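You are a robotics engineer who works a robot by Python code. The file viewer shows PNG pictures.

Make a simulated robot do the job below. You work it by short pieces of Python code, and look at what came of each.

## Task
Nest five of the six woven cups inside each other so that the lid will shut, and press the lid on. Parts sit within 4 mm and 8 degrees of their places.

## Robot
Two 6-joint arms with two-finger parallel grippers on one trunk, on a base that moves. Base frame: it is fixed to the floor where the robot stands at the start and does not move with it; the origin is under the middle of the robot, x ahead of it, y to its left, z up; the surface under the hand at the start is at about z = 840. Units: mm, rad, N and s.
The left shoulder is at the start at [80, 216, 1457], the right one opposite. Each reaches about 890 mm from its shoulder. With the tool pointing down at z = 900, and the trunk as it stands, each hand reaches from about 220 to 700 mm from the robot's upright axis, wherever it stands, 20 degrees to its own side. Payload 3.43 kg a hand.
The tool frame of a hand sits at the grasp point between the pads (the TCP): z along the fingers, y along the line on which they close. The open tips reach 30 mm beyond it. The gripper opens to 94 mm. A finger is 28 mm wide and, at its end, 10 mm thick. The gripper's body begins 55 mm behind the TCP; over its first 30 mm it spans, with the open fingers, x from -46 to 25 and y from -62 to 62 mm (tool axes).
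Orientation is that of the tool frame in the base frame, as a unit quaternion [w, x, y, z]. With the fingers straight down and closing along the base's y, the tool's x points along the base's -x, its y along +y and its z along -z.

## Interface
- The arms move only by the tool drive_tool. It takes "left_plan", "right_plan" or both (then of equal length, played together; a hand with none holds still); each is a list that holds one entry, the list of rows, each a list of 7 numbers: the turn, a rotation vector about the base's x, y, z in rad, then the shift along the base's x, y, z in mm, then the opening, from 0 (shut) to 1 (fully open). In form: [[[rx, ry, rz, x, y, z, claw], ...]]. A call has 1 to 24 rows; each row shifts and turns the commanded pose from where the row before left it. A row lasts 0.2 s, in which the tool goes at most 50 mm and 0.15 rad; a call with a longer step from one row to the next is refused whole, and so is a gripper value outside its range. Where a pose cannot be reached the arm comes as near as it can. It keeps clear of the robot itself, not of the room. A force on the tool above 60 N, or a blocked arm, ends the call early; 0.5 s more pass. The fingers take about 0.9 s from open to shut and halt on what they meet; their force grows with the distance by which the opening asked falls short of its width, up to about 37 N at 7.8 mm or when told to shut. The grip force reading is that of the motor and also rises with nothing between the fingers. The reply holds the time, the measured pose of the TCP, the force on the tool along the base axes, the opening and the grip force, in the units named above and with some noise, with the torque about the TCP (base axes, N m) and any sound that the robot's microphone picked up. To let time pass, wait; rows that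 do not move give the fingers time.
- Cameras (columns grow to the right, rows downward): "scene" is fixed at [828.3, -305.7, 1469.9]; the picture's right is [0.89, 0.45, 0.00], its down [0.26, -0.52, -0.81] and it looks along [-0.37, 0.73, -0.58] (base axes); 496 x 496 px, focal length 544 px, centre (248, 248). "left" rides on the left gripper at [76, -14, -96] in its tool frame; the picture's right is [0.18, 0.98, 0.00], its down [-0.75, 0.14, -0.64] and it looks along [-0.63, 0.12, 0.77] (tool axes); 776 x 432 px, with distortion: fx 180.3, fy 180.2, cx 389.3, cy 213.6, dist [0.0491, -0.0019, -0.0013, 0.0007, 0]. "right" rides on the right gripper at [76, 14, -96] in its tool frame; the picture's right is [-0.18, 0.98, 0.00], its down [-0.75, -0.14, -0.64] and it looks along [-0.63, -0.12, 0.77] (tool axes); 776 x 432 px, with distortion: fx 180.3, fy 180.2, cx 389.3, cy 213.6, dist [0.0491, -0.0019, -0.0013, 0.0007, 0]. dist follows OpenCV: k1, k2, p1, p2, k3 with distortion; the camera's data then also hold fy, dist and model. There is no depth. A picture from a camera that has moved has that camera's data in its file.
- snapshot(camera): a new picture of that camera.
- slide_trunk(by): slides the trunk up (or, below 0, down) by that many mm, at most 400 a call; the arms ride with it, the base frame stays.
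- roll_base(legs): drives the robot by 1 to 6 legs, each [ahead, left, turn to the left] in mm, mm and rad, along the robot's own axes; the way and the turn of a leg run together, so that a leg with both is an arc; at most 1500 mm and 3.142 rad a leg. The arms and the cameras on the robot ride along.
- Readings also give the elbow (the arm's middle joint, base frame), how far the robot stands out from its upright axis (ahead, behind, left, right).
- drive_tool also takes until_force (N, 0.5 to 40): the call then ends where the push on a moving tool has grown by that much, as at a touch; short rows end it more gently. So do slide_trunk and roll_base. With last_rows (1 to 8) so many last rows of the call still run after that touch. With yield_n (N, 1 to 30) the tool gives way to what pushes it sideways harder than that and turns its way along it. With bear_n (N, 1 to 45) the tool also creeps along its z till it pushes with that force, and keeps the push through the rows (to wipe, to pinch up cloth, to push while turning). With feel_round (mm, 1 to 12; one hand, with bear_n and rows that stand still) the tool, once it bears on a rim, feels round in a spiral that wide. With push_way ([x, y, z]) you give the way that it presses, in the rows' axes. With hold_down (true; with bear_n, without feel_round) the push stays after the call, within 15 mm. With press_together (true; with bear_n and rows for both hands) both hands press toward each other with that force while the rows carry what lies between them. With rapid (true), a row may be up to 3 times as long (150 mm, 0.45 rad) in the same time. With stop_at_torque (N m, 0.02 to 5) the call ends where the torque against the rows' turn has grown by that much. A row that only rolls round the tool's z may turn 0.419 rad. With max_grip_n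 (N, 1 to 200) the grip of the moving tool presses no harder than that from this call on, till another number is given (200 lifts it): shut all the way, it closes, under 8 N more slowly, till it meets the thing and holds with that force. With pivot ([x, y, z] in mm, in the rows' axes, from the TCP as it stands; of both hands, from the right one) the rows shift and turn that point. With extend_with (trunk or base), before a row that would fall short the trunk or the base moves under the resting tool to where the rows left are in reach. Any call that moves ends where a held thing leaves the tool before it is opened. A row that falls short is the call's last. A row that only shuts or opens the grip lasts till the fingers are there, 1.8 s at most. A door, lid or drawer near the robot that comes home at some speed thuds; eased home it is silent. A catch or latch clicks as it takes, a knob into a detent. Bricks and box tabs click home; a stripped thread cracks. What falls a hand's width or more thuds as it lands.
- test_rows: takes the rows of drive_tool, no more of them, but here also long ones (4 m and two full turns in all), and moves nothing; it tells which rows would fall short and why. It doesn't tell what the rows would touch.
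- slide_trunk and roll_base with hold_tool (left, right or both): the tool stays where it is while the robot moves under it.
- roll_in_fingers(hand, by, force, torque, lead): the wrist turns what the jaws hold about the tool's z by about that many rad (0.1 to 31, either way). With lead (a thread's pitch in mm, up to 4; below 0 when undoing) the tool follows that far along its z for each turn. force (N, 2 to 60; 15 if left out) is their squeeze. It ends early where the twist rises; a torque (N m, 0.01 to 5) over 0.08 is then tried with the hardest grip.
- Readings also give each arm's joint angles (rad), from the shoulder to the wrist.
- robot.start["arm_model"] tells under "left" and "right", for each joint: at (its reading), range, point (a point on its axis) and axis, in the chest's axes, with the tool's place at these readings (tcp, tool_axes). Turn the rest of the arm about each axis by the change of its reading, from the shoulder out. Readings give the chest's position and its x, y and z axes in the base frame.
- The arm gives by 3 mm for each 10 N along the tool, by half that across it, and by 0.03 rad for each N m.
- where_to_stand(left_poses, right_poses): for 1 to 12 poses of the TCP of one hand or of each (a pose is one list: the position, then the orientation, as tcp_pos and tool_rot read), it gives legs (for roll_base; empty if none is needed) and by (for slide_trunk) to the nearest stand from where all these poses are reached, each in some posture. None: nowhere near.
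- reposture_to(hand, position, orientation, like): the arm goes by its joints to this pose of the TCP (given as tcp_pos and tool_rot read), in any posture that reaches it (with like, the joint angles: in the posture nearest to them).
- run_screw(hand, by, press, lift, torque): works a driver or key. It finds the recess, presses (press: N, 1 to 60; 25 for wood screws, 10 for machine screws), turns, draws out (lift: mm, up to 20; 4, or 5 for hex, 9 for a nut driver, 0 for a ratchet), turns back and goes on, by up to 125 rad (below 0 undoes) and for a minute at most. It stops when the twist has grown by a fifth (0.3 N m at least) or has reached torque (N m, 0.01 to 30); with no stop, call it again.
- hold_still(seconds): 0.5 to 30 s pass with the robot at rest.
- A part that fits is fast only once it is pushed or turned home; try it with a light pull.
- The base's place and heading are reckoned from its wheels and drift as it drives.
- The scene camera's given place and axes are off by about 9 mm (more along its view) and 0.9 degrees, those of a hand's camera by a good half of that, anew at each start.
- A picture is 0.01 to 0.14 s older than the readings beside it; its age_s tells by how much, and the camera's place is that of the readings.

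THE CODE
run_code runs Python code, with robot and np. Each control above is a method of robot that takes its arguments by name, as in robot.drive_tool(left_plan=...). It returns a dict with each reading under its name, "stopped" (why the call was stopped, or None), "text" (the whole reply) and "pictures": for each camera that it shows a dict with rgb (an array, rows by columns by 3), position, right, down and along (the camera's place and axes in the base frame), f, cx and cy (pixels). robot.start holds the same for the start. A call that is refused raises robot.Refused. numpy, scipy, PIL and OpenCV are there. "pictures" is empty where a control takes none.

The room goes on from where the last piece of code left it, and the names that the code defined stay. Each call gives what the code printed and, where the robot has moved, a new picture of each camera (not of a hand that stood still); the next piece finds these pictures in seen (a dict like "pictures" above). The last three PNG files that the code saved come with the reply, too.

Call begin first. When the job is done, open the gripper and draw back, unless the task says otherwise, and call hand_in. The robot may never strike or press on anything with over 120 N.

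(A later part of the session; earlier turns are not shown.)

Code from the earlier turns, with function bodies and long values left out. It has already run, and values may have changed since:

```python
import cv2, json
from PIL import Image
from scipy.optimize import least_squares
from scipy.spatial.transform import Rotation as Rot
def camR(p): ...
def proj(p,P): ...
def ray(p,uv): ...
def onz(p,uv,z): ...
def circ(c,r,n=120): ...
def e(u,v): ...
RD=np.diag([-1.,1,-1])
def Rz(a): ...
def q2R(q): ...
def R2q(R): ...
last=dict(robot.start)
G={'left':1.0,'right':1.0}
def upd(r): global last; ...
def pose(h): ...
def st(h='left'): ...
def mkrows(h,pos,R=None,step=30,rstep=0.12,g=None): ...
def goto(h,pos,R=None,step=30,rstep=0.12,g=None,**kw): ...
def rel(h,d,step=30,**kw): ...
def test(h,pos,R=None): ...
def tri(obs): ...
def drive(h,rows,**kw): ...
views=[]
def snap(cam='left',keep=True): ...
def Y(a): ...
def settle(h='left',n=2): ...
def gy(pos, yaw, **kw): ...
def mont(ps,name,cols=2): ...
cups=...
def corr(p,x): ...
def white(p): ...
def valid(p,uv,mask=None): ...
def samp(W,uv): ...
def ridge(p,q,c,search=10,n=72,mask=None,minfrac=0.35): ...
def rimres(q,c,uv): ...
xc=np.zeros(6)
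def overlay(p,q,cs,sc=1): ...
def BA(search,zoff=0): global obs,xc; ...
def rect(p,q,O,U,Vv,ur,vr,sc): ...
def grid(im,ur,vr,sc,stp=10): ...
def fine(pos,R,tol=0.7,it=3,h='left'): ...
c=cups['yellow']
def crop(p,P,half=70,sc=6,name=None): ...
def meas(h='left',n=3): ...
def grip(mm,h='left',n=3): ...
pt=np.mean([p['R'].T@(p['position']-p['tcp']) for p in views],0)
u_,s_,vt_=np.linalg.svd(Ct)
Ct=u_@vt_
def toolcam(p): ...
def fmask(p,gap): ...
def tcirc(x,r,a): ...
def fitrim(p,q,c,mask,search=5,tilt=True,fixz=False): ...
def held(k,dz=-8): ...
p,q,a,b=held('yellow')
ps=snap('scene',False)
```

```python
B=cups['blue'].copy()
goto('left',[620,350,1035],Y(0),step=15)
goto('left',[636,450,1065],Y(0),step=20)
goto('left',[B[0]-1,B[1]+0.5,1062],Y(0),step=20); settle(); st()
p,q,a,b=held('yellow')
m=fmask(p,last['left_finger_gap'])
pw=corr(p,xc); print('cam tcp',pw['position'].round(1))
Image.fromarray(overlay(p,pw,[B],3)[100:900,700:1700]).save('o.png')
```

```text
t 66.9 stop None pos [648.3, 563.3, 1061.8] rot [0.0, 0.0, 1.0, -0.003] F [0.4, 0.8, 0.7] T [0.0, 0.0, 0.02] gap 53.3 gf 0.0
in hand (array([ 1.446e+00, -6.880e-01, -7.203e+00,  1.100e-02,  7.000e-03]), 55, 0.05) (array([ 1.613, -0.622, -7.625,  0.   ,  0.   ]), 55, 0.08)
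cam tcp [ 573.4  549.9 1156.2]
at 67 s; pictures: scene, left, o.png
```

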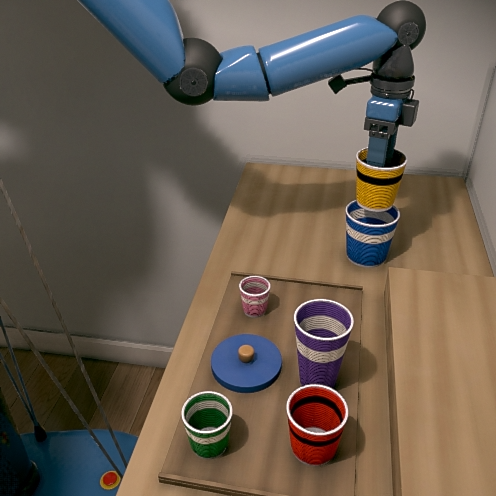

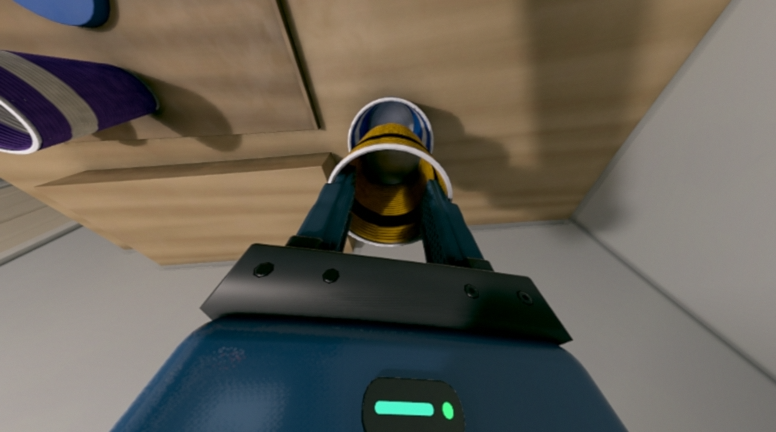

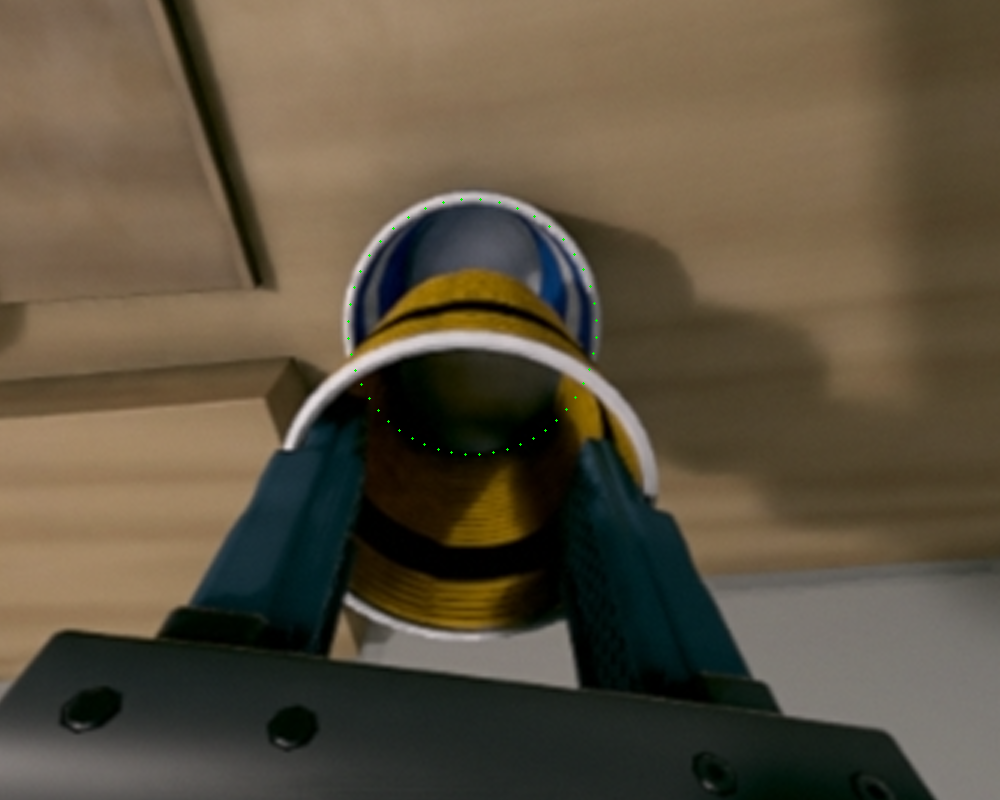

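```python
def occl(p,q,m,x,r,h):
    # mask out the held cup
    a=np.linspace(0,2*np.pi,60)
    P=np.vstack([tcirc(x,r+2.5,a),tcirc(x,r+2-0.1*h,a)-[0,0,h]])
    m=m.copy(); cv2.fillConvexPoly(m,cv2.convexHull(proj(q,P).astype(np.int32)),0)
    return m
H={'yellow':91,'red':80,'green':67,'pink':55}
def align(k,dz=-8,outer=('blue',)):
    p,q,a,b=held(k,dz); tcp,R=pose('left'); out={}
    m=fmask(p,last['left_finger_gap'])
    for o in outer:
        c=nest[o]; rel_=np.array(c[:3])-tcp
        hv=max(0,min(H[k],a[0][2]-rel_[2]))
        m2=occl(p,q,m,a[0],cups[k][3],hv) if hv>0 else m
        f=fitrim(p,q,[*rel_,c[3]],m2,search=4,tilt=False,fixz=True)
        f2=fitrim(p,q,[*rel_,c[3]],m2,search=4,tilt=False)
        print(' outer',o,'expected',rel_.round(1),'fit',f,'free z',f2); out[o]=f
    Image.fromarray(overlay(p,q,[[*out[o][0][:3],nest[o][3]] for o in outer if out[o]]+[[*b[0][:3],cups[k][3]]],4)[300:1100,1100:2050]).save('o.png')
    return a,b,out
nest={'blue':B}
rel('left',[0,0,-45],step=10,until_force=4); 
rel('left',[0,0,-35],step=7,until_force=4); settle(); st()
a,b,out=align('yellow')
```

```text
t 71.4 stop None pos [647.6, 562.2, 981.1] rot [0.0, -0.001, 1.0, -0.002] F [0.6, -0.1, 0.5] T [0.05, -0.03, -0.01] gap 53.3 gf 0.1
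in hand (array([ 1.447e+00, -5.950e-01, -7.356e+00,  1.800e-02,  4.000e-03]), 56, 0.06) (array([ 1.512, -0.596, -7.568,  0.   ,  0.   ]), 56, 0.09)
 outer blue expected [  0.    0.6 -38.1] fit (array([  0.621,  -0.912, -38.08 ,  -0.   ,   0.   ]), 43, 0.1) free z (array([  0.354,  -0.824, -36.541,  -0.   ,  -0.   ]), 43, 0.06)
at 71 s; pictures: scene, left, o.png
```

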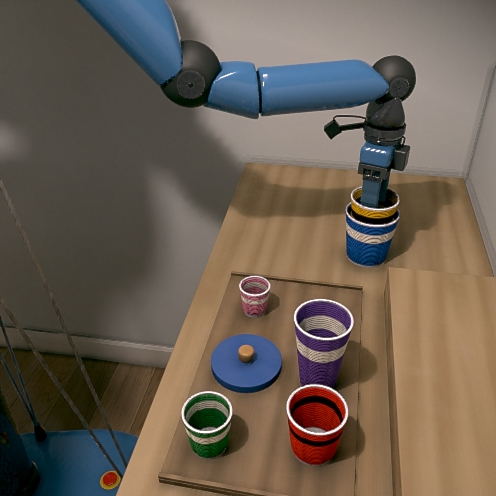

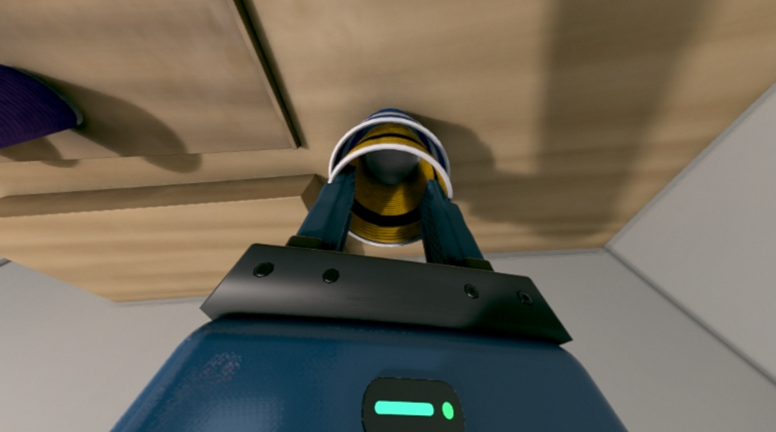

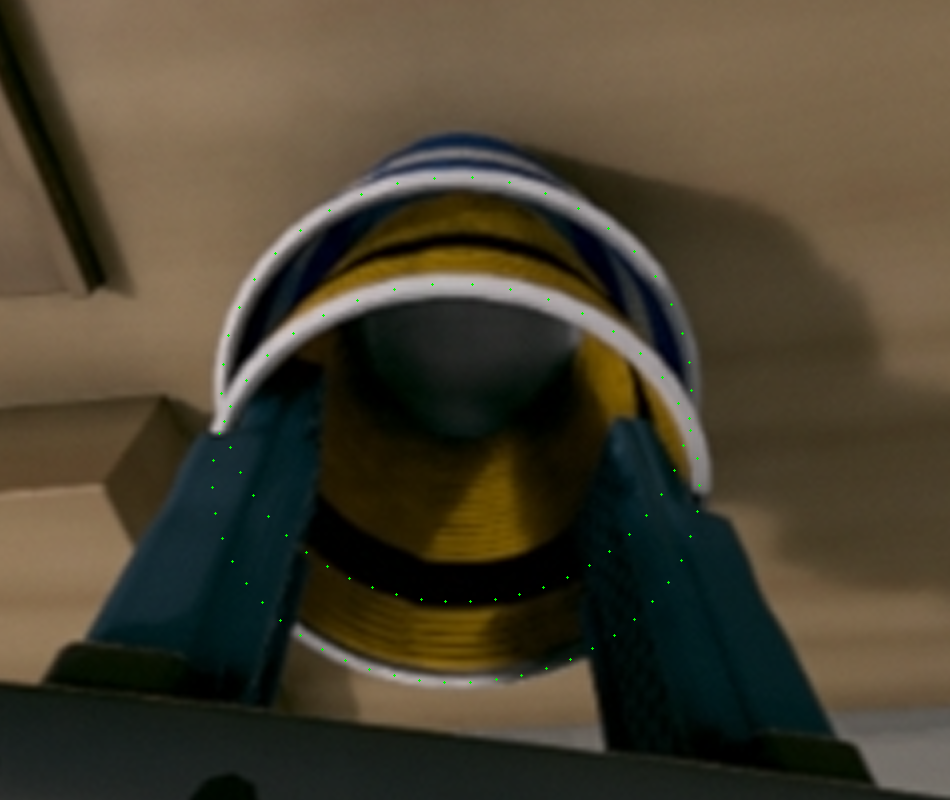

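```python
rel('left',[-0.8,-0.3,-27],step=5,until_force=3); st()
r=rel('left',[0,0,-20],step=1.5,until_force=2.5); st()
settle(n=3); st()
a,b,out=align('yellow')
```

```text
t 73.1 stop None pos [646.6, 562.3, 955.6] rot [0.0, -0.001, 1.0, -0.002] F [-0.7, 0.2, 0.6] T [-0.02, -0.01, 0.01] gap 53.3 gf 0.0
STOPPED stopped in row 10 (left hand): the force on the tool changed by as much as was asked; the commanded pose now lies on the row's line, as far along as the tool got
t 75.7 stop stopped in row 10 (left hand): the force on the tool changed by as much as was asked; the commanded pose now lies on the row's line, as far along as the tool got pos [646.7, 563.5, 944.3] rot [-0.001, 0.001, 1.0, -0.003] F [-0.2, 0.2, 0.9] T [-0.03, -0.01, 0.01] gap 53.3 gf 0.0
t 76.3 stop None pos [645.7, 562.7, 943.9] rot [0.0, 0.001, 1.0, -0.003] F [0.3, 0.0, 0.6] T [0.02, -0.02, 0.04] gap 53.3 gf 0.0
in hand (array([ 2.690e+00, -6.300e-02, -8.596e+00,  7.000e-03,  4.000e-03]), 31, 0.06) (array([ 2.864,  0.037, -8.943,  0.   , -0.   ]), 31, 0.07)
 outer blue expected [ 1.9  0.1 -0.9] fit (array([ 1.928, -0.883, -0.838,  0.   , -0.   ]), 52, 0.16) free z (array([ 1.714, -0.97 ,  0.118,  0.   , -0.   ]), 52, 0.14)
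at 76 s; pictures: scene, left, o.png
```

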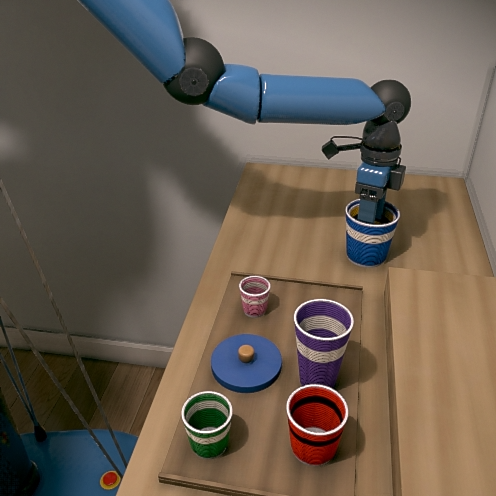

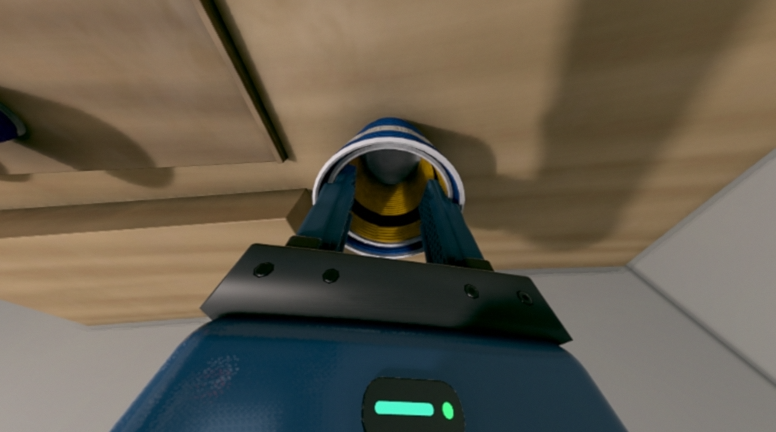

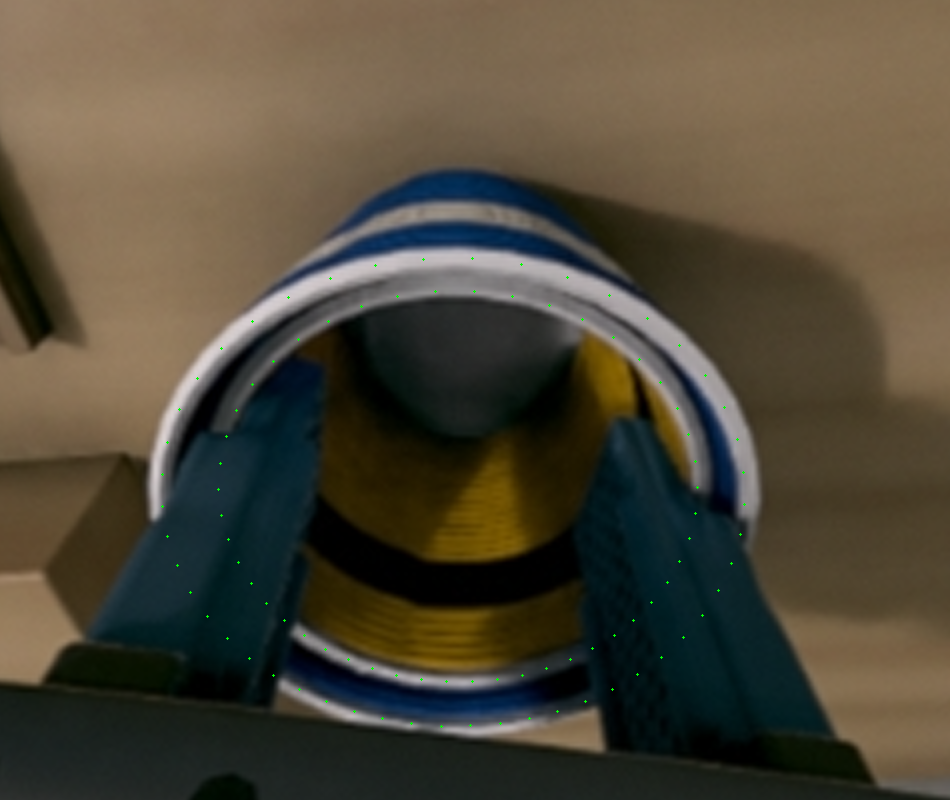

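```python
grip(35); st()
rel('left',[0,0,45],step=10); rel('left',[35,0,10],step=20); settle(); st()
def look_nest(ks,zs,name='o.png'):
    p=snap(keep=False); q=corr(p,xc); m=fmask(p,last['left_finger_gap']); out={}
    for k,z in zip(ks,zs):
        out[k]=fitrim(p,q,[B[0],B[1],z,cups[k][3]],m,search=2,tilt=False); print(k,out[k])
    im=overlay(p,q,[[*out[k][0][:3],cups[k][3]] for k in ks if out[k]],6)
    u=(proj(q,B[:3])[0]*6).astype(int)
    Image.fromarray(im[max(0,u[1]-450):u[1]+450,u[0]-500:u[0]+500]).save(name)
    return out
look_nest(['blue','yellow'],[943,935])
```

```text
t 78.1 stop None pos [645.7, 562.5, 944.2] rot [-0.001, 0.001, 1.0, -0.003] F [0.1, -0.2, -1.0] T [-0.03, -0.03, -0.01] gap 35.0 gf 0.1
t 81.0 stop None pos [681.7, 563.2, 997.5] rot [-0.001, 0.001, 1.0, -0.003] F [-0.6, 0.0, -0.3] T [0.02, -0.01, 0.02] gap 35.0 gf 0.0
blue (array([648.901, 562.727, 944.044,  -0.   ,   0.   ]), 88, 0.06)
yellow (array([648.351, 564.038, 934.812,  -0.   ,  -0.   ]), 98, 0.09)
at 81 s; pictures: scene, left, o.png
```

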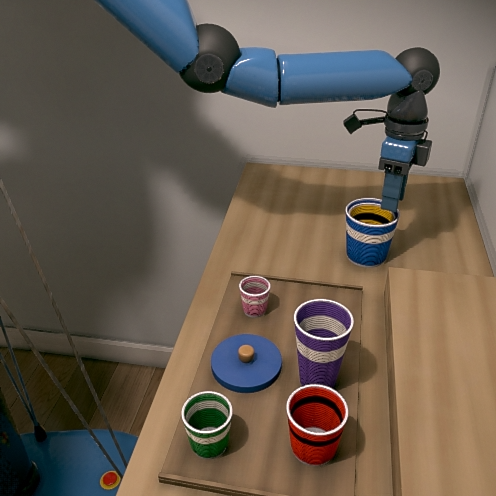

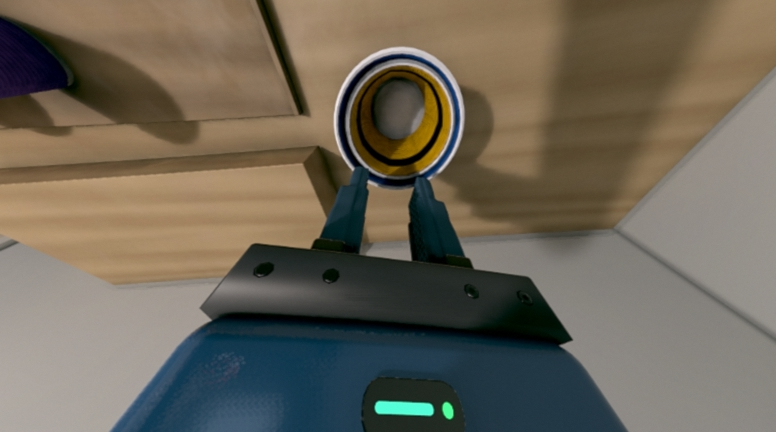

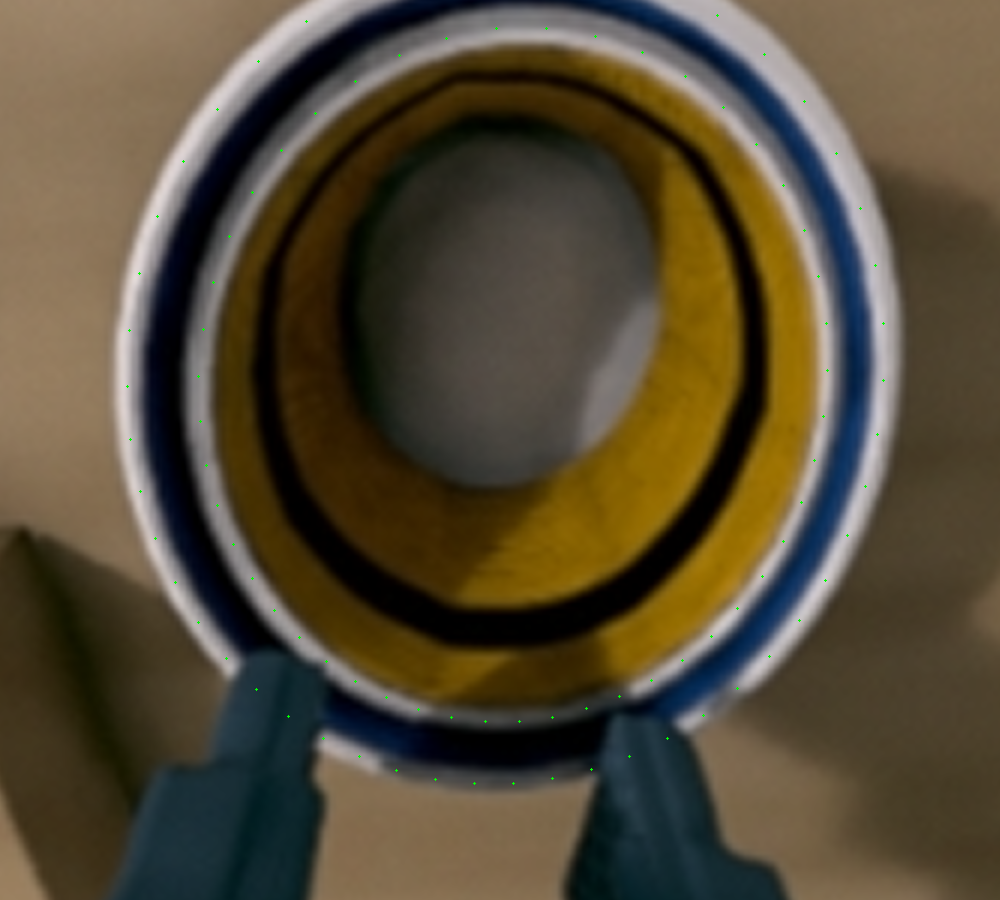

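```python
nest['yellow']=np.array([B[0]-0.5,B[1]+1.3,933.8,cups['yellow'][3]])
def over(k,dz=45):
    p=snap(keep=False); q=toolcam(p); m=fmask(p,last['left_finger_gap']); tcp,R=pose('left'); c=cups[k]
    e_=np.array(c[:3])-tcp
    f=fitrim(p,q,[*e_,c[3]],m,search=4,tilt=False); print(k,'expected',e_.round(1),'seen',f)
    return f[0][:3]
c=cups['red']
rel('left',[0,0,50],step=25)
goto('left',[c[0],c[1],1048],Y(0),step=40,g=22/94)
goto('left',[c[0],c[1],975],Y(0),step=15); settle(); st()
d=over('red')
```

```text
t 86.8 stop None pos [710.2, 110.2, 972.1] rot [0.001, -0.001, 1.0, 0.0] F [-0.1, 0.2, -0.5] T [0.0, -0.01, -0.03] gap 21.9 gf 0.0
red expected [  0.3   1.  -43.2] seen (array([  0.601,   0.049, -42.77 ,  -0.   ,  -0.   ]), 60, 0.07)
at 87 s; pictures: scene, left
```

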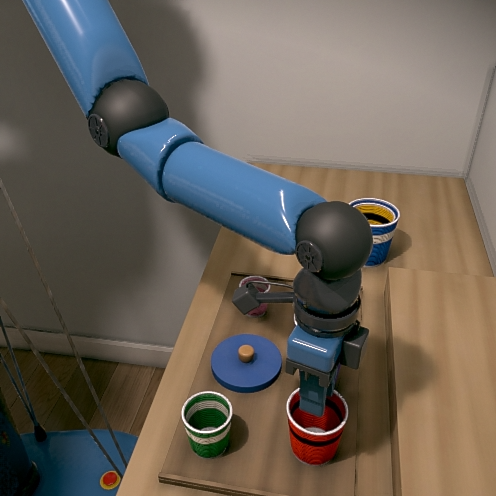

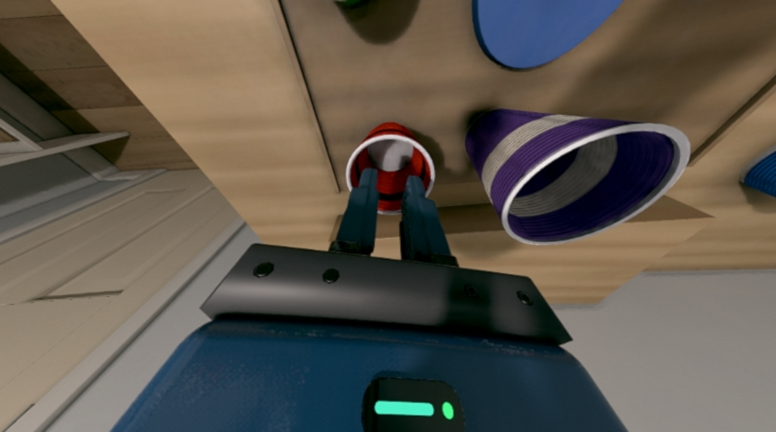

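```python
rel('left',[d[0]-1,d[1]+0.5,d[2]+11],step=8,until_force=4); settle(); st()
for g in [32,37,41,44.5]:
    grip(g); st()
held('red',-11)
rel('left',[0,0,15],step=5); settle(); st()
p,q,a,b=held('red',-11)
```

```text
t 88.9 stop None pos [709.5, 110.5, 941.8] rot [0.001, -0.001, 1.0, 0.0] F [-1.3, -0.6, 0.5] T [0.0, 0.01, 0.02] gap 21.9 gf 0.0
t 90.1 stop None pos [709.9, 110.0, 942.5] rot [0.001, -0.001, 1.0, 0.0] F [0.4, 0.3, 0.3] T [-0.01, -0.02, -0.03] gap 31.9 gf 0.2
t 91.1 stop None pos [709.4, 111.1, 941.3] rot [0.0, -0.001, 1.0, 0.0] F [0.5, 0.2, -0.3] T [0.01, -0.01, 0.0] gap 36.4 gf 0.1
t 92.3 stop None pos [709.5, 111.0, 941.2] rot [0.0, -0.001, 1.0, 0.0] F [-0.6, 1.2, 0.7] T [0.02, 0.01, -0.02] gap 38.7 gf 0.1
t 93.5 stop None pos [709.7, 110.9, 941.1] rot [0.0, -0.001, 1.0, 0.0] F [-0.8, -0.6, 0.1] T [0.04, 0.05, 0.0] gap 41.1 gf 0.2
in hand (array([ 1.826, -1.134, -7.747, -0.064, -0.053]), 25, 0.06) (array([  3.19 ,  -0.125, -13.097,  -0.   ,   0.   ]), 25, 0.07)
t 95.0 stop None pos [709.8, 111.5, 956.2] rot [0.0, -0.001, 1.0, 0.0] F [0.5, 1.0, 0.1] T [0.01, 0.01, 0.01] gap 41.0 gf 0.1
in hand (array([  2.382,  -0.877, -10.79 ,  -0.046,  -0.012]), 29, 0.04) (array([  2.333,  -0.511, -10.961,  -0.   ,  -0.   ]), 29, 0.08)
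at 95 s; pictures: scene, left
```

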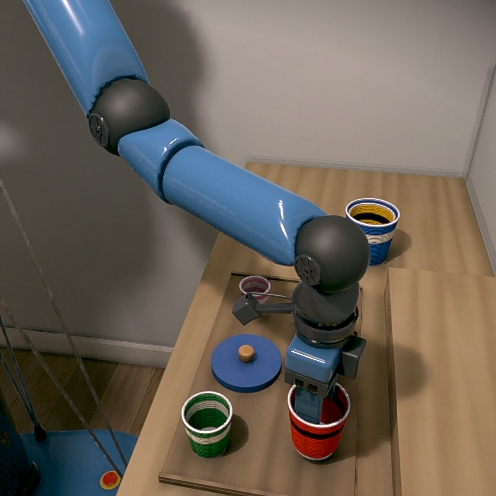

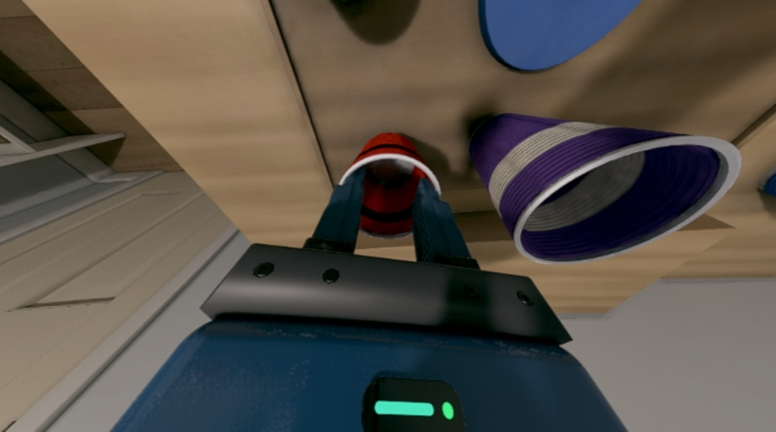

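```python
def ridge(p,q,c,search=10,n=72,mask=None,minfrac=0.35,pkmin=45,con=15):
    P=circ(c[:3],c[3],n)
    if np.min((P-q['position'])@np.array(q['along']))<20: return None
    uv=proj(q,P); ok=valid(p,uv,mask)
    if ok.mean()<minfrac: return None
    W=white(p); t=np.roll(uv,-1,0)-np.roll(uv,1,0); nn=np.stack([t[:,1],-t[:,0]],1); nn/=np.linalg.norm(nn,axis=1,keepdims=True)
    best=(-1e9,0,0,1); cen=uv.mean(0)
    if search>0:
        for sc in [0.96,0.98,1,1.02,1.04]:
          for dx in np.arange(-search,search+.1,1):
            for dy in np.arange(-search,search+.1,1):
                u=((uv-cen)*sc+cen)[ok]+[dx,dy]
                s=(samp(W,u)-0.5*samp(W,u+3*nn[ok])-0.5*samp(W,u-3*nn[ok])).mean()
                if s>best[0]: best=(s,dx,dy,sc)
        uv=(uv-cen)*best[3]+cen+[best[1],best[2]]; ok=valid(p,uv,mask)
    s=np.arange(-5,5.01,0.25); out=[]
    for i in np.where(ok)[0]:
        pr=samp(W,uv[i]+s[:,None]*nn[i]); k=8+np.argmax(pr[8:-8]); pk=pr[k]
        lo=pr[:k].min(); hi=pr[k:].min()
        if pk<pkmin or pk-lo<con or pk-hi<con: continue
        a=k
        while pr[a]>(pk+lo)/2: a-=1
        b=k
        while pr[b]>(pk+hi)/2: b+=1
        sa=np.interp((pk+lo)/2,[pr[a],pr[a+1]],[s[a],s[a+1]]); sb=np.interp((pk+hi)/2,[pr[b],pr[b-1]],[s[b],s[b-1]])
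        out.append(uv[i]+nn[i]*(sa+sb)/2)
    return np.array(out) if len(out)>n*minfrac*0.8 else None
held('red',-11)
goto('left',[712,111,1095],Y(0),step=20); st()
goto('left',[722,240,1095],Y(0),step=25); st()
goto('left',[710,390,1085],Y(0),step=25); st()
goto('left',[B[0]-1.5,B[1]+1,1060],Y(0),step=25); settle(); st()
a,b,out=align('red',-11)
```

```text
in hand (array([  2.555,  -0.725, -11.13 ,  -0.041,  -0.014]), 31, 0.05) (array([  2.23 ,  -0.482, -10.578,  -0.   ,  -0.   ]), 31, 0.1)
t 97.0 stop None pos [711.7, 110.9, 1095.3] rot [0.0, -0.001, 1.0, 0.0] F [0.4, 0.4, 0.7] T [-0.01, -0.02, 0.01] gap 41.0 gf 0.0
t 98.8 stop None pos [720.9, 238.7, 1093.2] rot [-0.001, 0.004, 1.0, -0.001] F [0.6, 0.0, -0.7] T [-0.02, 0.01, 0.02] gap 41.0 gf 0.1
t 100.8 stop None pos [708.4, 389.8, 1086.7] rot [0.003, 0.001, 1.0, 0.001] F [0.4, 0.2, 0.4] T [-0.04, 0.0, 0.01] gap 41.0 gf 0.0
t 104.1 stop None pos [648.5, 564.7, 1060.6] rot [0.001, -0.003, 1.0, 0.0] F [0.4, -0.2, -0.1] T [-0.01, -0.02, -0.01] gap 41.3 gf 0.1
in hand (array([ 2.4710e+00, -5.9500e-01, -1.1949e+01, -9.0000e-03, -5.0000e-03]), 40, 0.03) (array([  2.279,  -0.582, -11.555,  -0.   ,  -0.   ]), 40, 0.05)
 outer blue expected [  -0.9   -1.9 -117.6] fit (array([   0.123,   -2.477, -117.574,   -0.   ,    0.   ]), 71, 0.11) free z (array([-5.00000e-03, -2.48000e+00, -1.16104e+02, -0.00000e+00,
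       -0.00000e+00]), 71, 0.04)
at 104 s; pictures: scene, left, o.png
```

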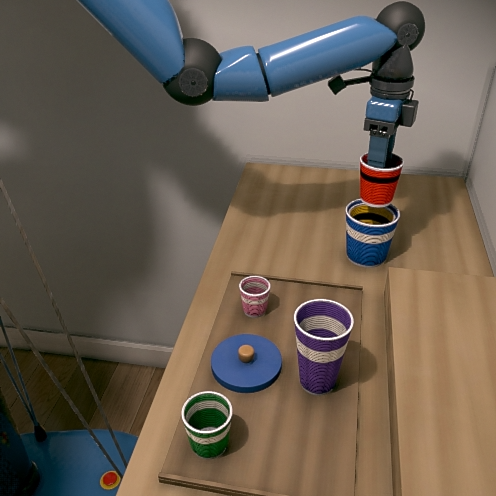

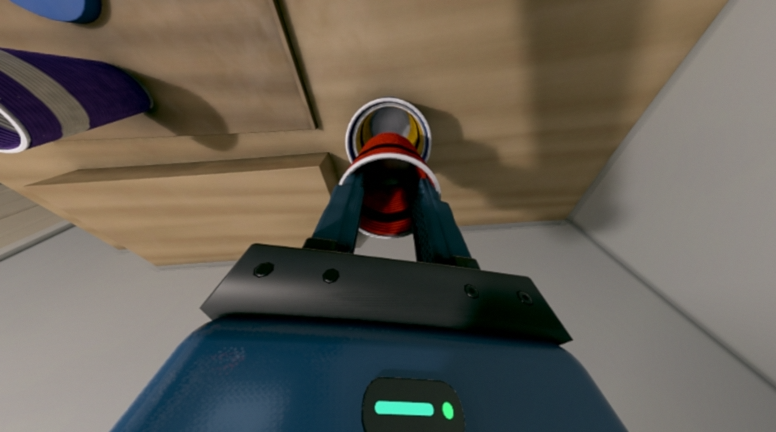

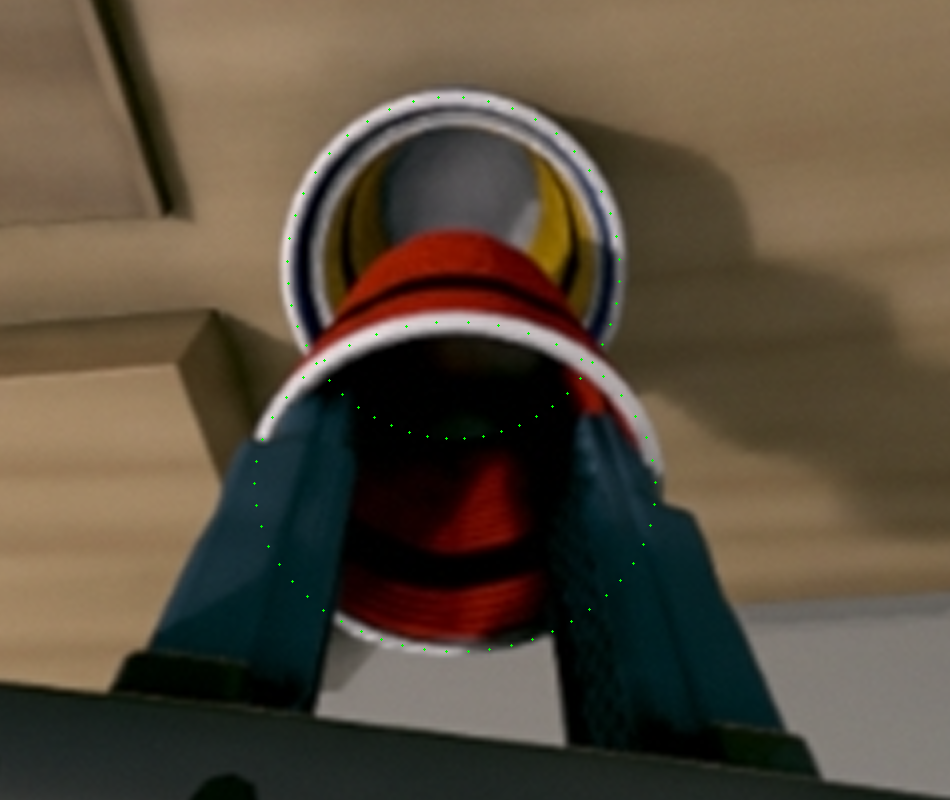

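```python
rel('left',[-2.3,-1.3,-45],step=10,until_force=4)
rel('left',[0,0,-40],step=7,until_force=4); settle(); st()
a,b,out=align('red',-11.6)
```

```text
t 108.8 stop None pos [643.8, 564.2, 973.6] rot [0.001, -0.003, 1.0, 0.0] F [-0.8, -0.2, 0.3] T [0.0, -0.03, 0.0] gap 41.3 gf 0.1
in hand (array([  2.258,  -0.2  , -11.641,   0.022,  -0.013]), 43, 0.06) (array([  1.822,  -0.512, -10.87 ,   0.   ,  -0.   ]), 43, 0.07)
 outer blue expected [  3.8  -1.4 -30.6] fit (array([  2.018,  -1.301, -30.576,  -0.   ,  -0.   ]), 61, 0.15) free z (array([  1.963,  -1.323, -30.178,  -0.   ,  -0.   ]), 61, 0.15)
at 109 s; pictures: scene, left, o.png
```

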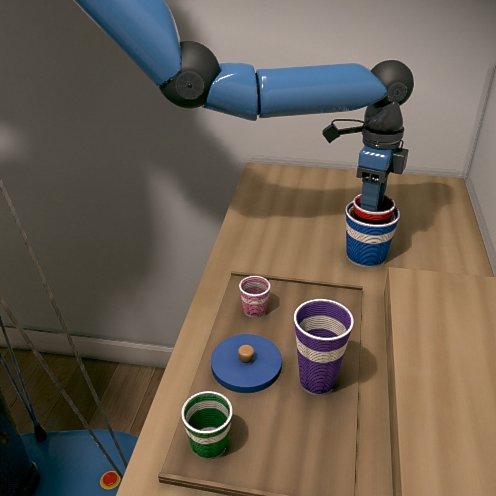

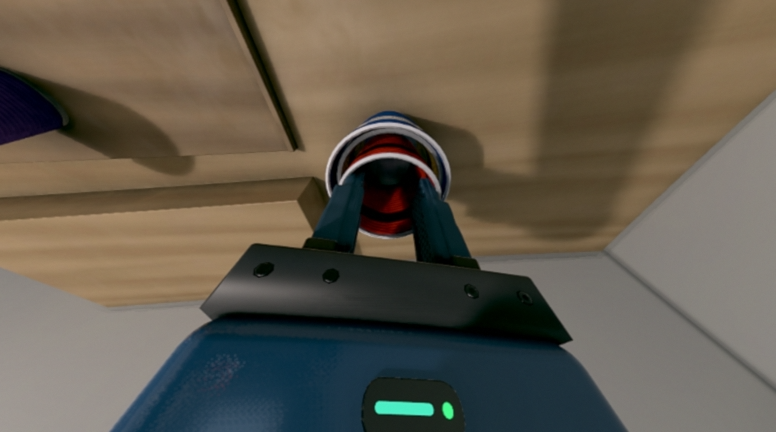

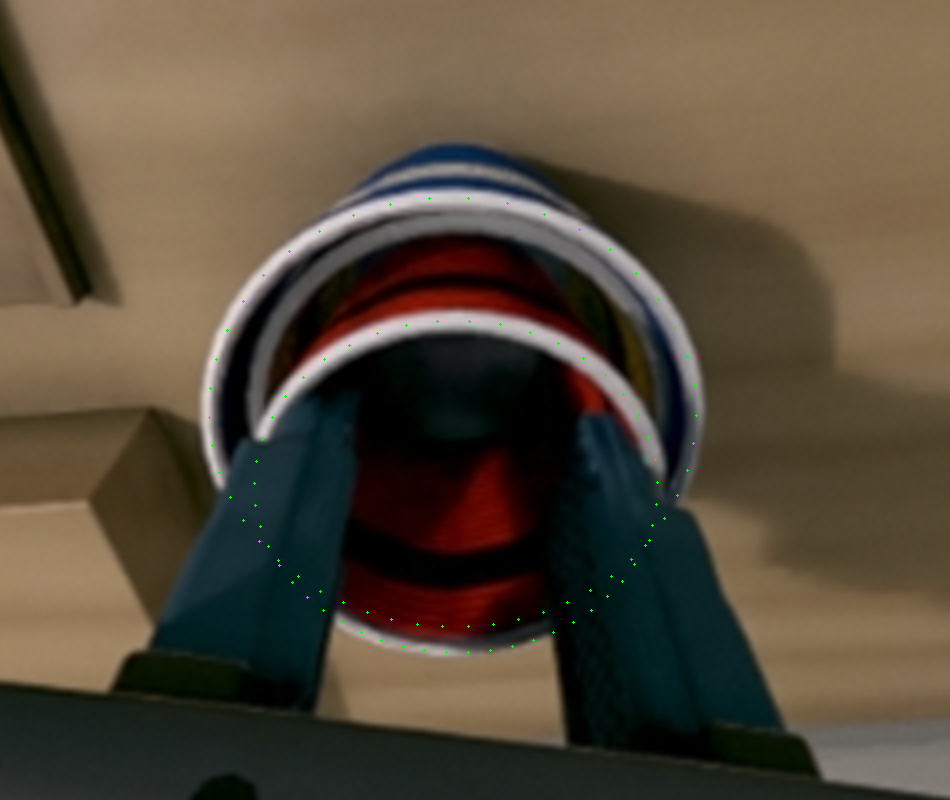

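```python
rel('left',[0,-0.3,-27],step=5,until_force=3); st()
if not last['stopped']:
    r=rel('left',[0,0,-18],step=1.5,until_force=2.5); st()
settle(n=3); st()
p=snap(keep=False); q=toolcam(p); m=fmask(p,last['left_finger_gap']); tcp,R=pose('left')
print(fitrim(p,q,[*(B[:3]-tcp),B[3]],m,search=2,tilt=False))
_=crop(p,tcp-[0,0,10],half=90,sc=5,name='o.png')
```

```text
t 110.4 stop None pos [645.3, 563.1, 948.0] rot [0.001, -0.003, 1.0, 0.0] F [-0.2, -0.4, -0.5] T [-0.01, 0.02, 0.02] gap 41.3 gf 0.0
STOPPED stopped in row 7 (left hand): the force on the tool changed by as much as was asked; the commanded pose now lies on the row's line, as far along as the tool got
t 112.3 stop stopped in row 7 (left hand): the force on the tool changed by as much as was asked; the commanded pose now lies on the row's line, as far along as the tool got pos [645.6, 563.5, 941.1] rot [0.0, -0.003, 1.0, 0.0] F [-0.7, 0.0, 1.2] T [0.0, 0.02, 0.01] gap 41.3 gf 0.1
t 113.0 stop None pos [645.5, 563.5, 941.1] rot [0.0, -0.003, 1.0, 0.0] F [0.2, -0.1, 0.9] T [0.0, 0.04, 0.0] gap 41.3 gf 0.1
(array([ 1.77 , -0.763,  3.88 , -0.   , -0.   ]), 58, 0.14)
at 113 s; pictures: scene, left, o.png
```

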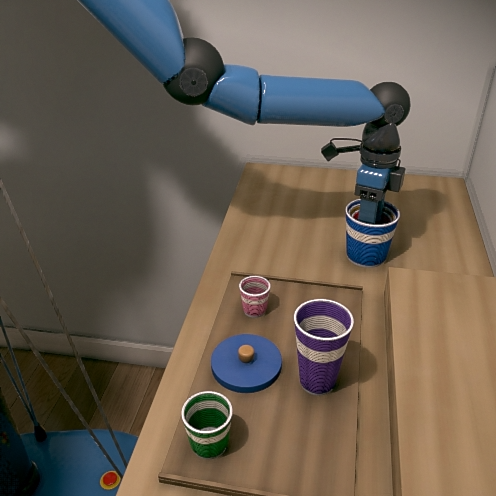

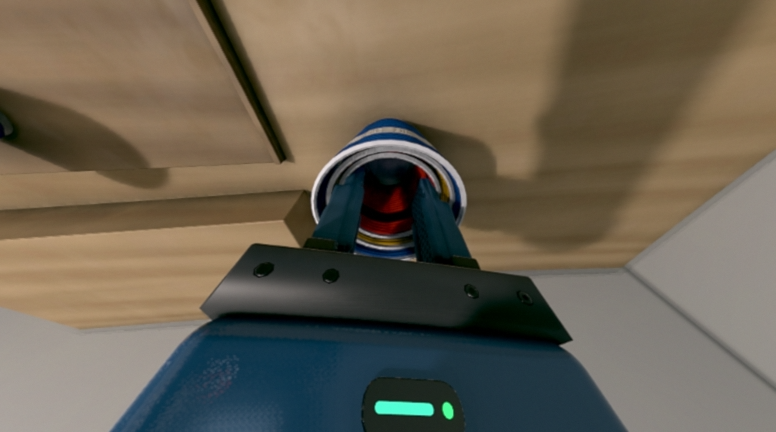

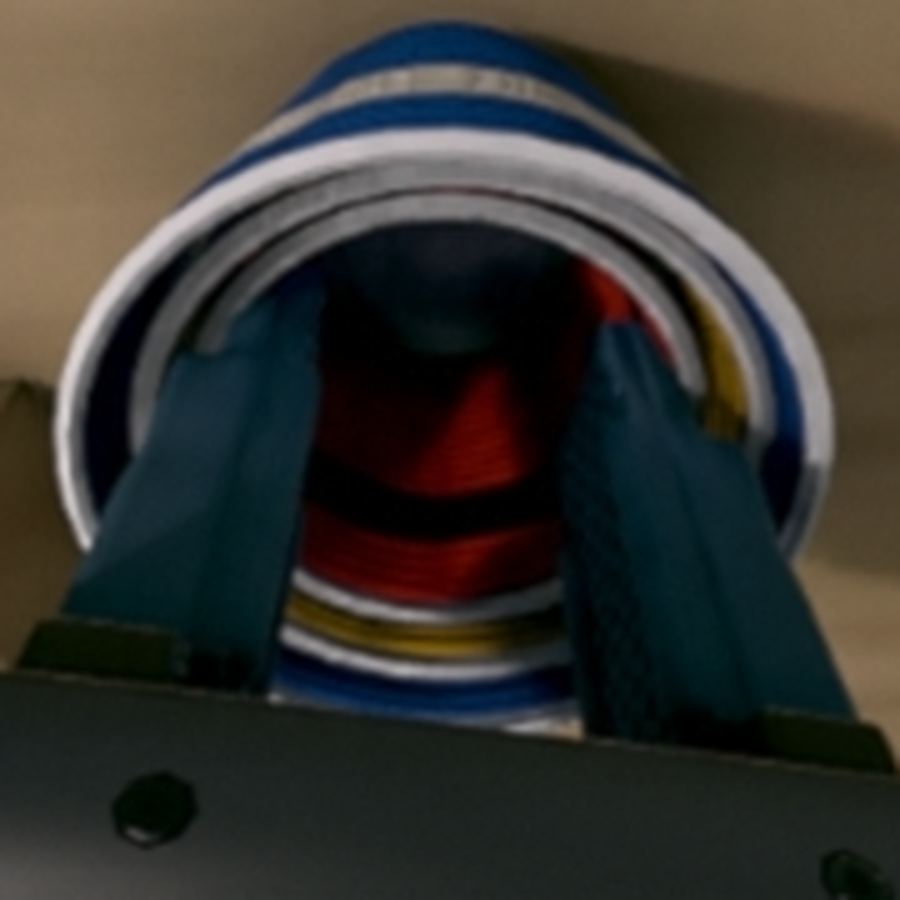

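```python
grip(22); st()
rel('left',[0,0,48],step=10); rel('left',[25,0,10],step=20); settle(); st()
out=look_nest(['blue','yellow','red'],[943,935,927])
c=cups['green']
rel('left',[0,0,45],step=25)
goto('left',[640,300,1042],Y(0),step=40,g=12/94)
goto('left',[c[0],c[1],1035],Y(0),step=40)
goto('left',[c[0],c[1],962],Y(0),step=15); settle(); st()
d=over('green')
```

```text
t 114.6 stop None pos [645.6, 563.2, 941.2] rot [0.0, -0.003, 1.0, 0.0] F [-0.2, -0.3, 0.2] T [-0.01, -0.01, 0.01] gap 22.1 gf 0.0
t 117.4 stop None pos [670.8, 563.2, 999.1] rot [0.0, -0.003, 1.0, 0.0] F [0.6, -0.6, 0.9] T [0.0, -0.01, 0.0] gap 22.1 gf 0.1
blue (array([647.191, 561.338, 943.369,  -0.   ,   0.   ]), 90, 0.08)
yellow (array([647.1  , 562.361, 933.947,  -0.   ,   0.   ]), 97, 0.11)
red (array([648.104, 561.457, 925.832,  -0.   ,  -0.   ]), 102, 0.1)
t 124.7 stop None pos [585.0, 56.0, 960.9] rot [-0.001, 0.001, 1.0, -0.002] F [0.6, 0.2, -0.1] T [0.02, 0.02, -0.01] gap 11.9 gf 0.1
green expected [  1.9  -0.8 -44.6] seen (array([  2.424,  -1.353, -43.806,   0.   ,  -0.   ]), 69, 0.09)
at 125 s; pictures: scene, left, o.png
```

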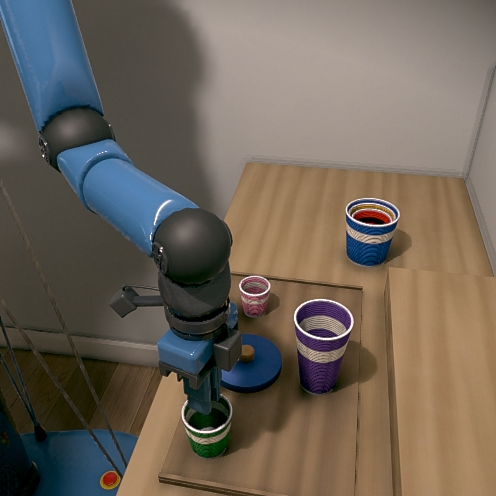

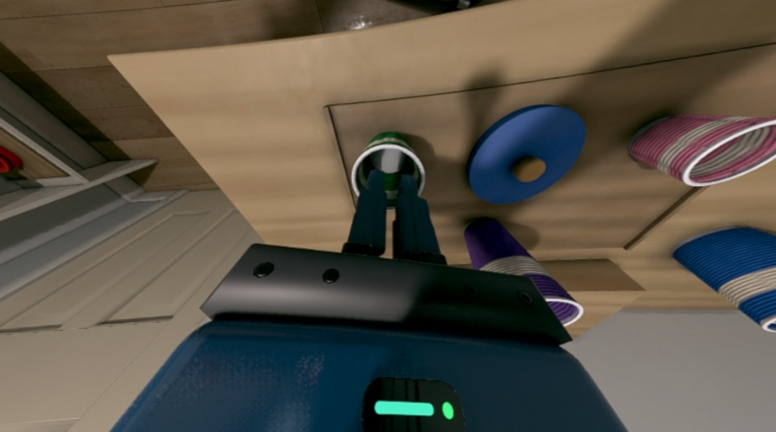

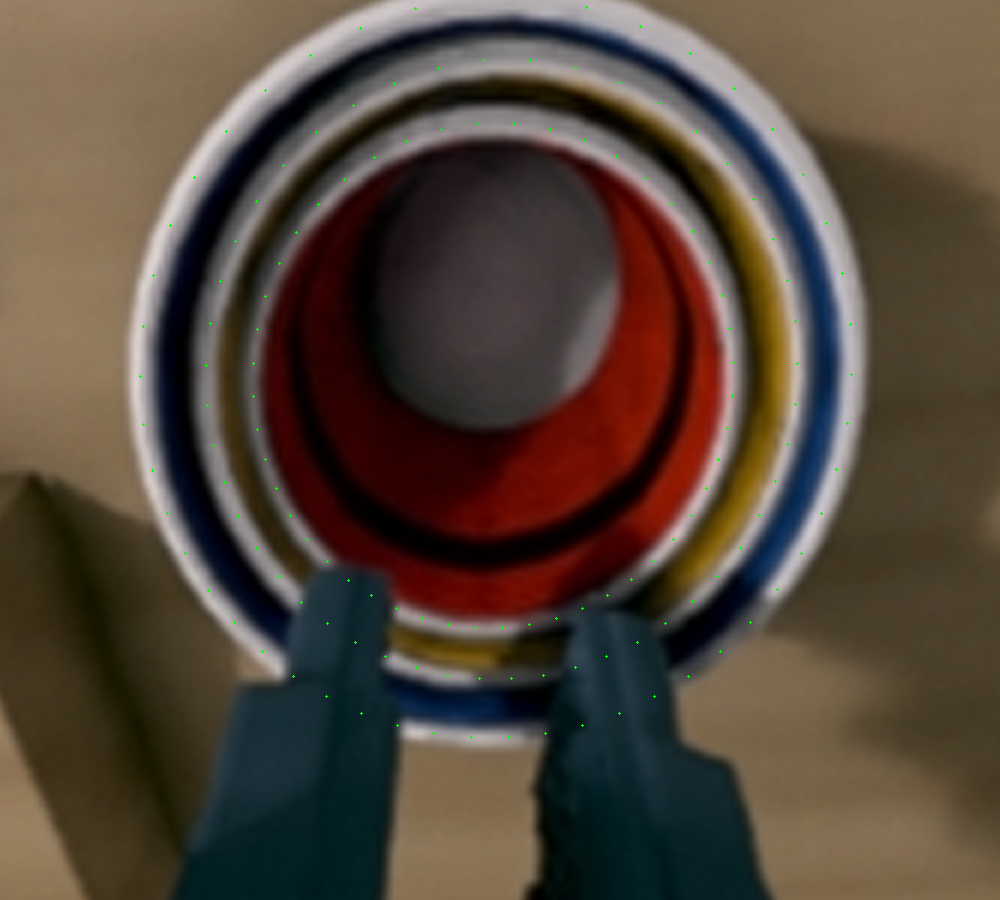

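```python
rel('left',[d[0]-1.8,d[1]+0.6,d[2]+11],step=8,until_force=4); settle(); st()
for g in [19,23,27,31]:
    grip(g); st()
held('green',-11)
rel('left',[0,0,15],step=5); settle(); st()
p,q,a,b=held('green',-11)
```

```text
t 126.9 stop None pos [585.0, 54.9, 929.4] rot [-0.001, 0.001, 1.0, -0.002] F [-0.5, -0.6, 0.4] T [-0.06, 0.01, -0.01] gap 11.9 gf 0.0
t 127.9 stop None pos [585.2, 54.8, 929.1] rot [-0.002, -0.003, 1.0, -0.001] F [-0.3, 0.4, -0.5] T [0.02, 0.01, 0.0] gap 19.2 gf 0.1
t 128.7 stop None pos [585.6, 54.8, 927.8] rot [-0.002, -0.003, 1.0, -0.001] F [0.9, 0.1, -0.3] T [-0.02, -0.02, -0.01] gap 22.2 gf 0.0
t 129.9 stop None pos [585.6, 55.2, 928.1] rot [0.0, 0.0, 1.0, -0.002] F [0.2, -0.4, -0.4] T [0.05, -0.01, -0.02] gap 24.3 gf 0.0
t 135.5 stop None pos [585.4, 54.8, 927.6] rot [0.0, 0.0, 1.0, -0.002] F [0.3, -0.1, 0.5] T [0.01, -0.02, 0.02] gap 26.7 gf 0.0
in hand None None
t 136.9 stop None pos [585.8, 54.7, 943.6] rot [0.0, 0.0, 1.0, -0.002] F [-0.2, -0.1, -0.4] T [0.01, -0.02, -0.01] gap 26.7 gf 0.0
in hand None None
at 137 s; pictures: scene, left
```

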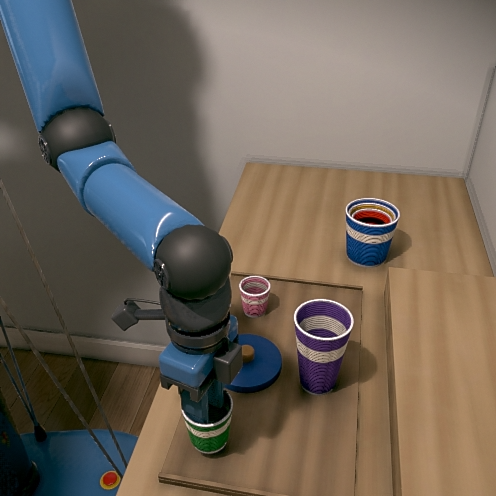

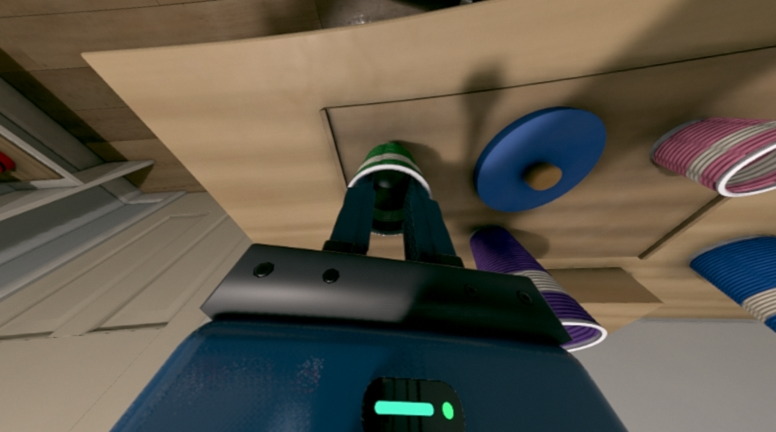

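```python
def fitrim(p,q,c,mask,search=5,tilt=True,fixz=False):
    c=np.array(c,float); uv=ridge(p,q,c,search,n=180,mask=mask,minfrac=0.08)
    if uv is None: return None
    a=np.linspace(0,2*np.pi,721)
    def f(x):
        U=proj(q,tcirc(x,c[3],a)); D=((uv[:,None]-U[None,:-1])**2).sum(2); i=D.argmin(1)
        t=U[i+1]-U[i]; t/=np.linalg.norm(t,axis=1,keepdims=True); d=uv-U[i]
        return np.concatenate([d[:,0]*t[:,1]-d[:,1]*t[:,0],x[3:]*(1 if tilt else 1000),[(x[2]-c[2])*(10 if fixz else 0)]])
    o=least_squares(f,[*c[:3],0,0],loss='soft_l1',f_scale=0.5,x_scale=[1,1,1,.02,.02])
    return o.x.round(3),len(uv),float(np.median(np.abs(o.fun)).round(2))
np.set_printoptions(suppress=True)
goto('left',[587,55,1033],Y(0),step=20)
goto('left',[562,215,1033],Y(0),step=25); st()
goto('left',[600,400,1038],Y(0),step=25)
goto('left',[B[0]-2,B[1]+0.5,1042],Y(0),step=25); settle(); st()
p=snap(keep=False); q=toolcam(p); m=fmask(p,last['left_finger_gap']); tcp,R=pose('left')
print(fitrim(p,q,[2,-.6,-11.5,cups['green'][3]],m,search=2,tilt=False))
m2=occl(p,q,m,np.array([2,-.6,-11.5,0,0]),cups['green'][3],67)
print(fitrim(p,q,[*(B[:3]-tcp),B[3]],m2,search=4,tilt=False))
Image.fromarray(overlay(p,q,[[2,-.6,-11.5,30.1],[2,-.6,-11.5-66,24]],6)[500:1550,1850:2850]).save('o.png')
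```

```text
t 140.3 stop None pos [561.4, 216.7, 1032.7] rot [0.001, -0.003, 1.0, 0.002] F [-0.9, 0.0, 0.9] T [0.01, 0.01, 0.0] gap 26.9 gf 0.1
t 145.2 stop None pos [646.7, 562.2, 1042.3] rot [0.0, 0.003, 1.0, -0.002] F [-0.9, -0.5, -0.3] T [0.0, -0.01, 0.01] gap 27.1 gf 0.1
(array([  2.958,  -0.872, -11.318,  -0.   ,   0.   ]), 34, 0.03)
(array([  1.334,  -0.296, -99.017,  -0.   ,  -0.   ]), 116, 0.04)
at 145 s; pictures: scene, left, o.png
```

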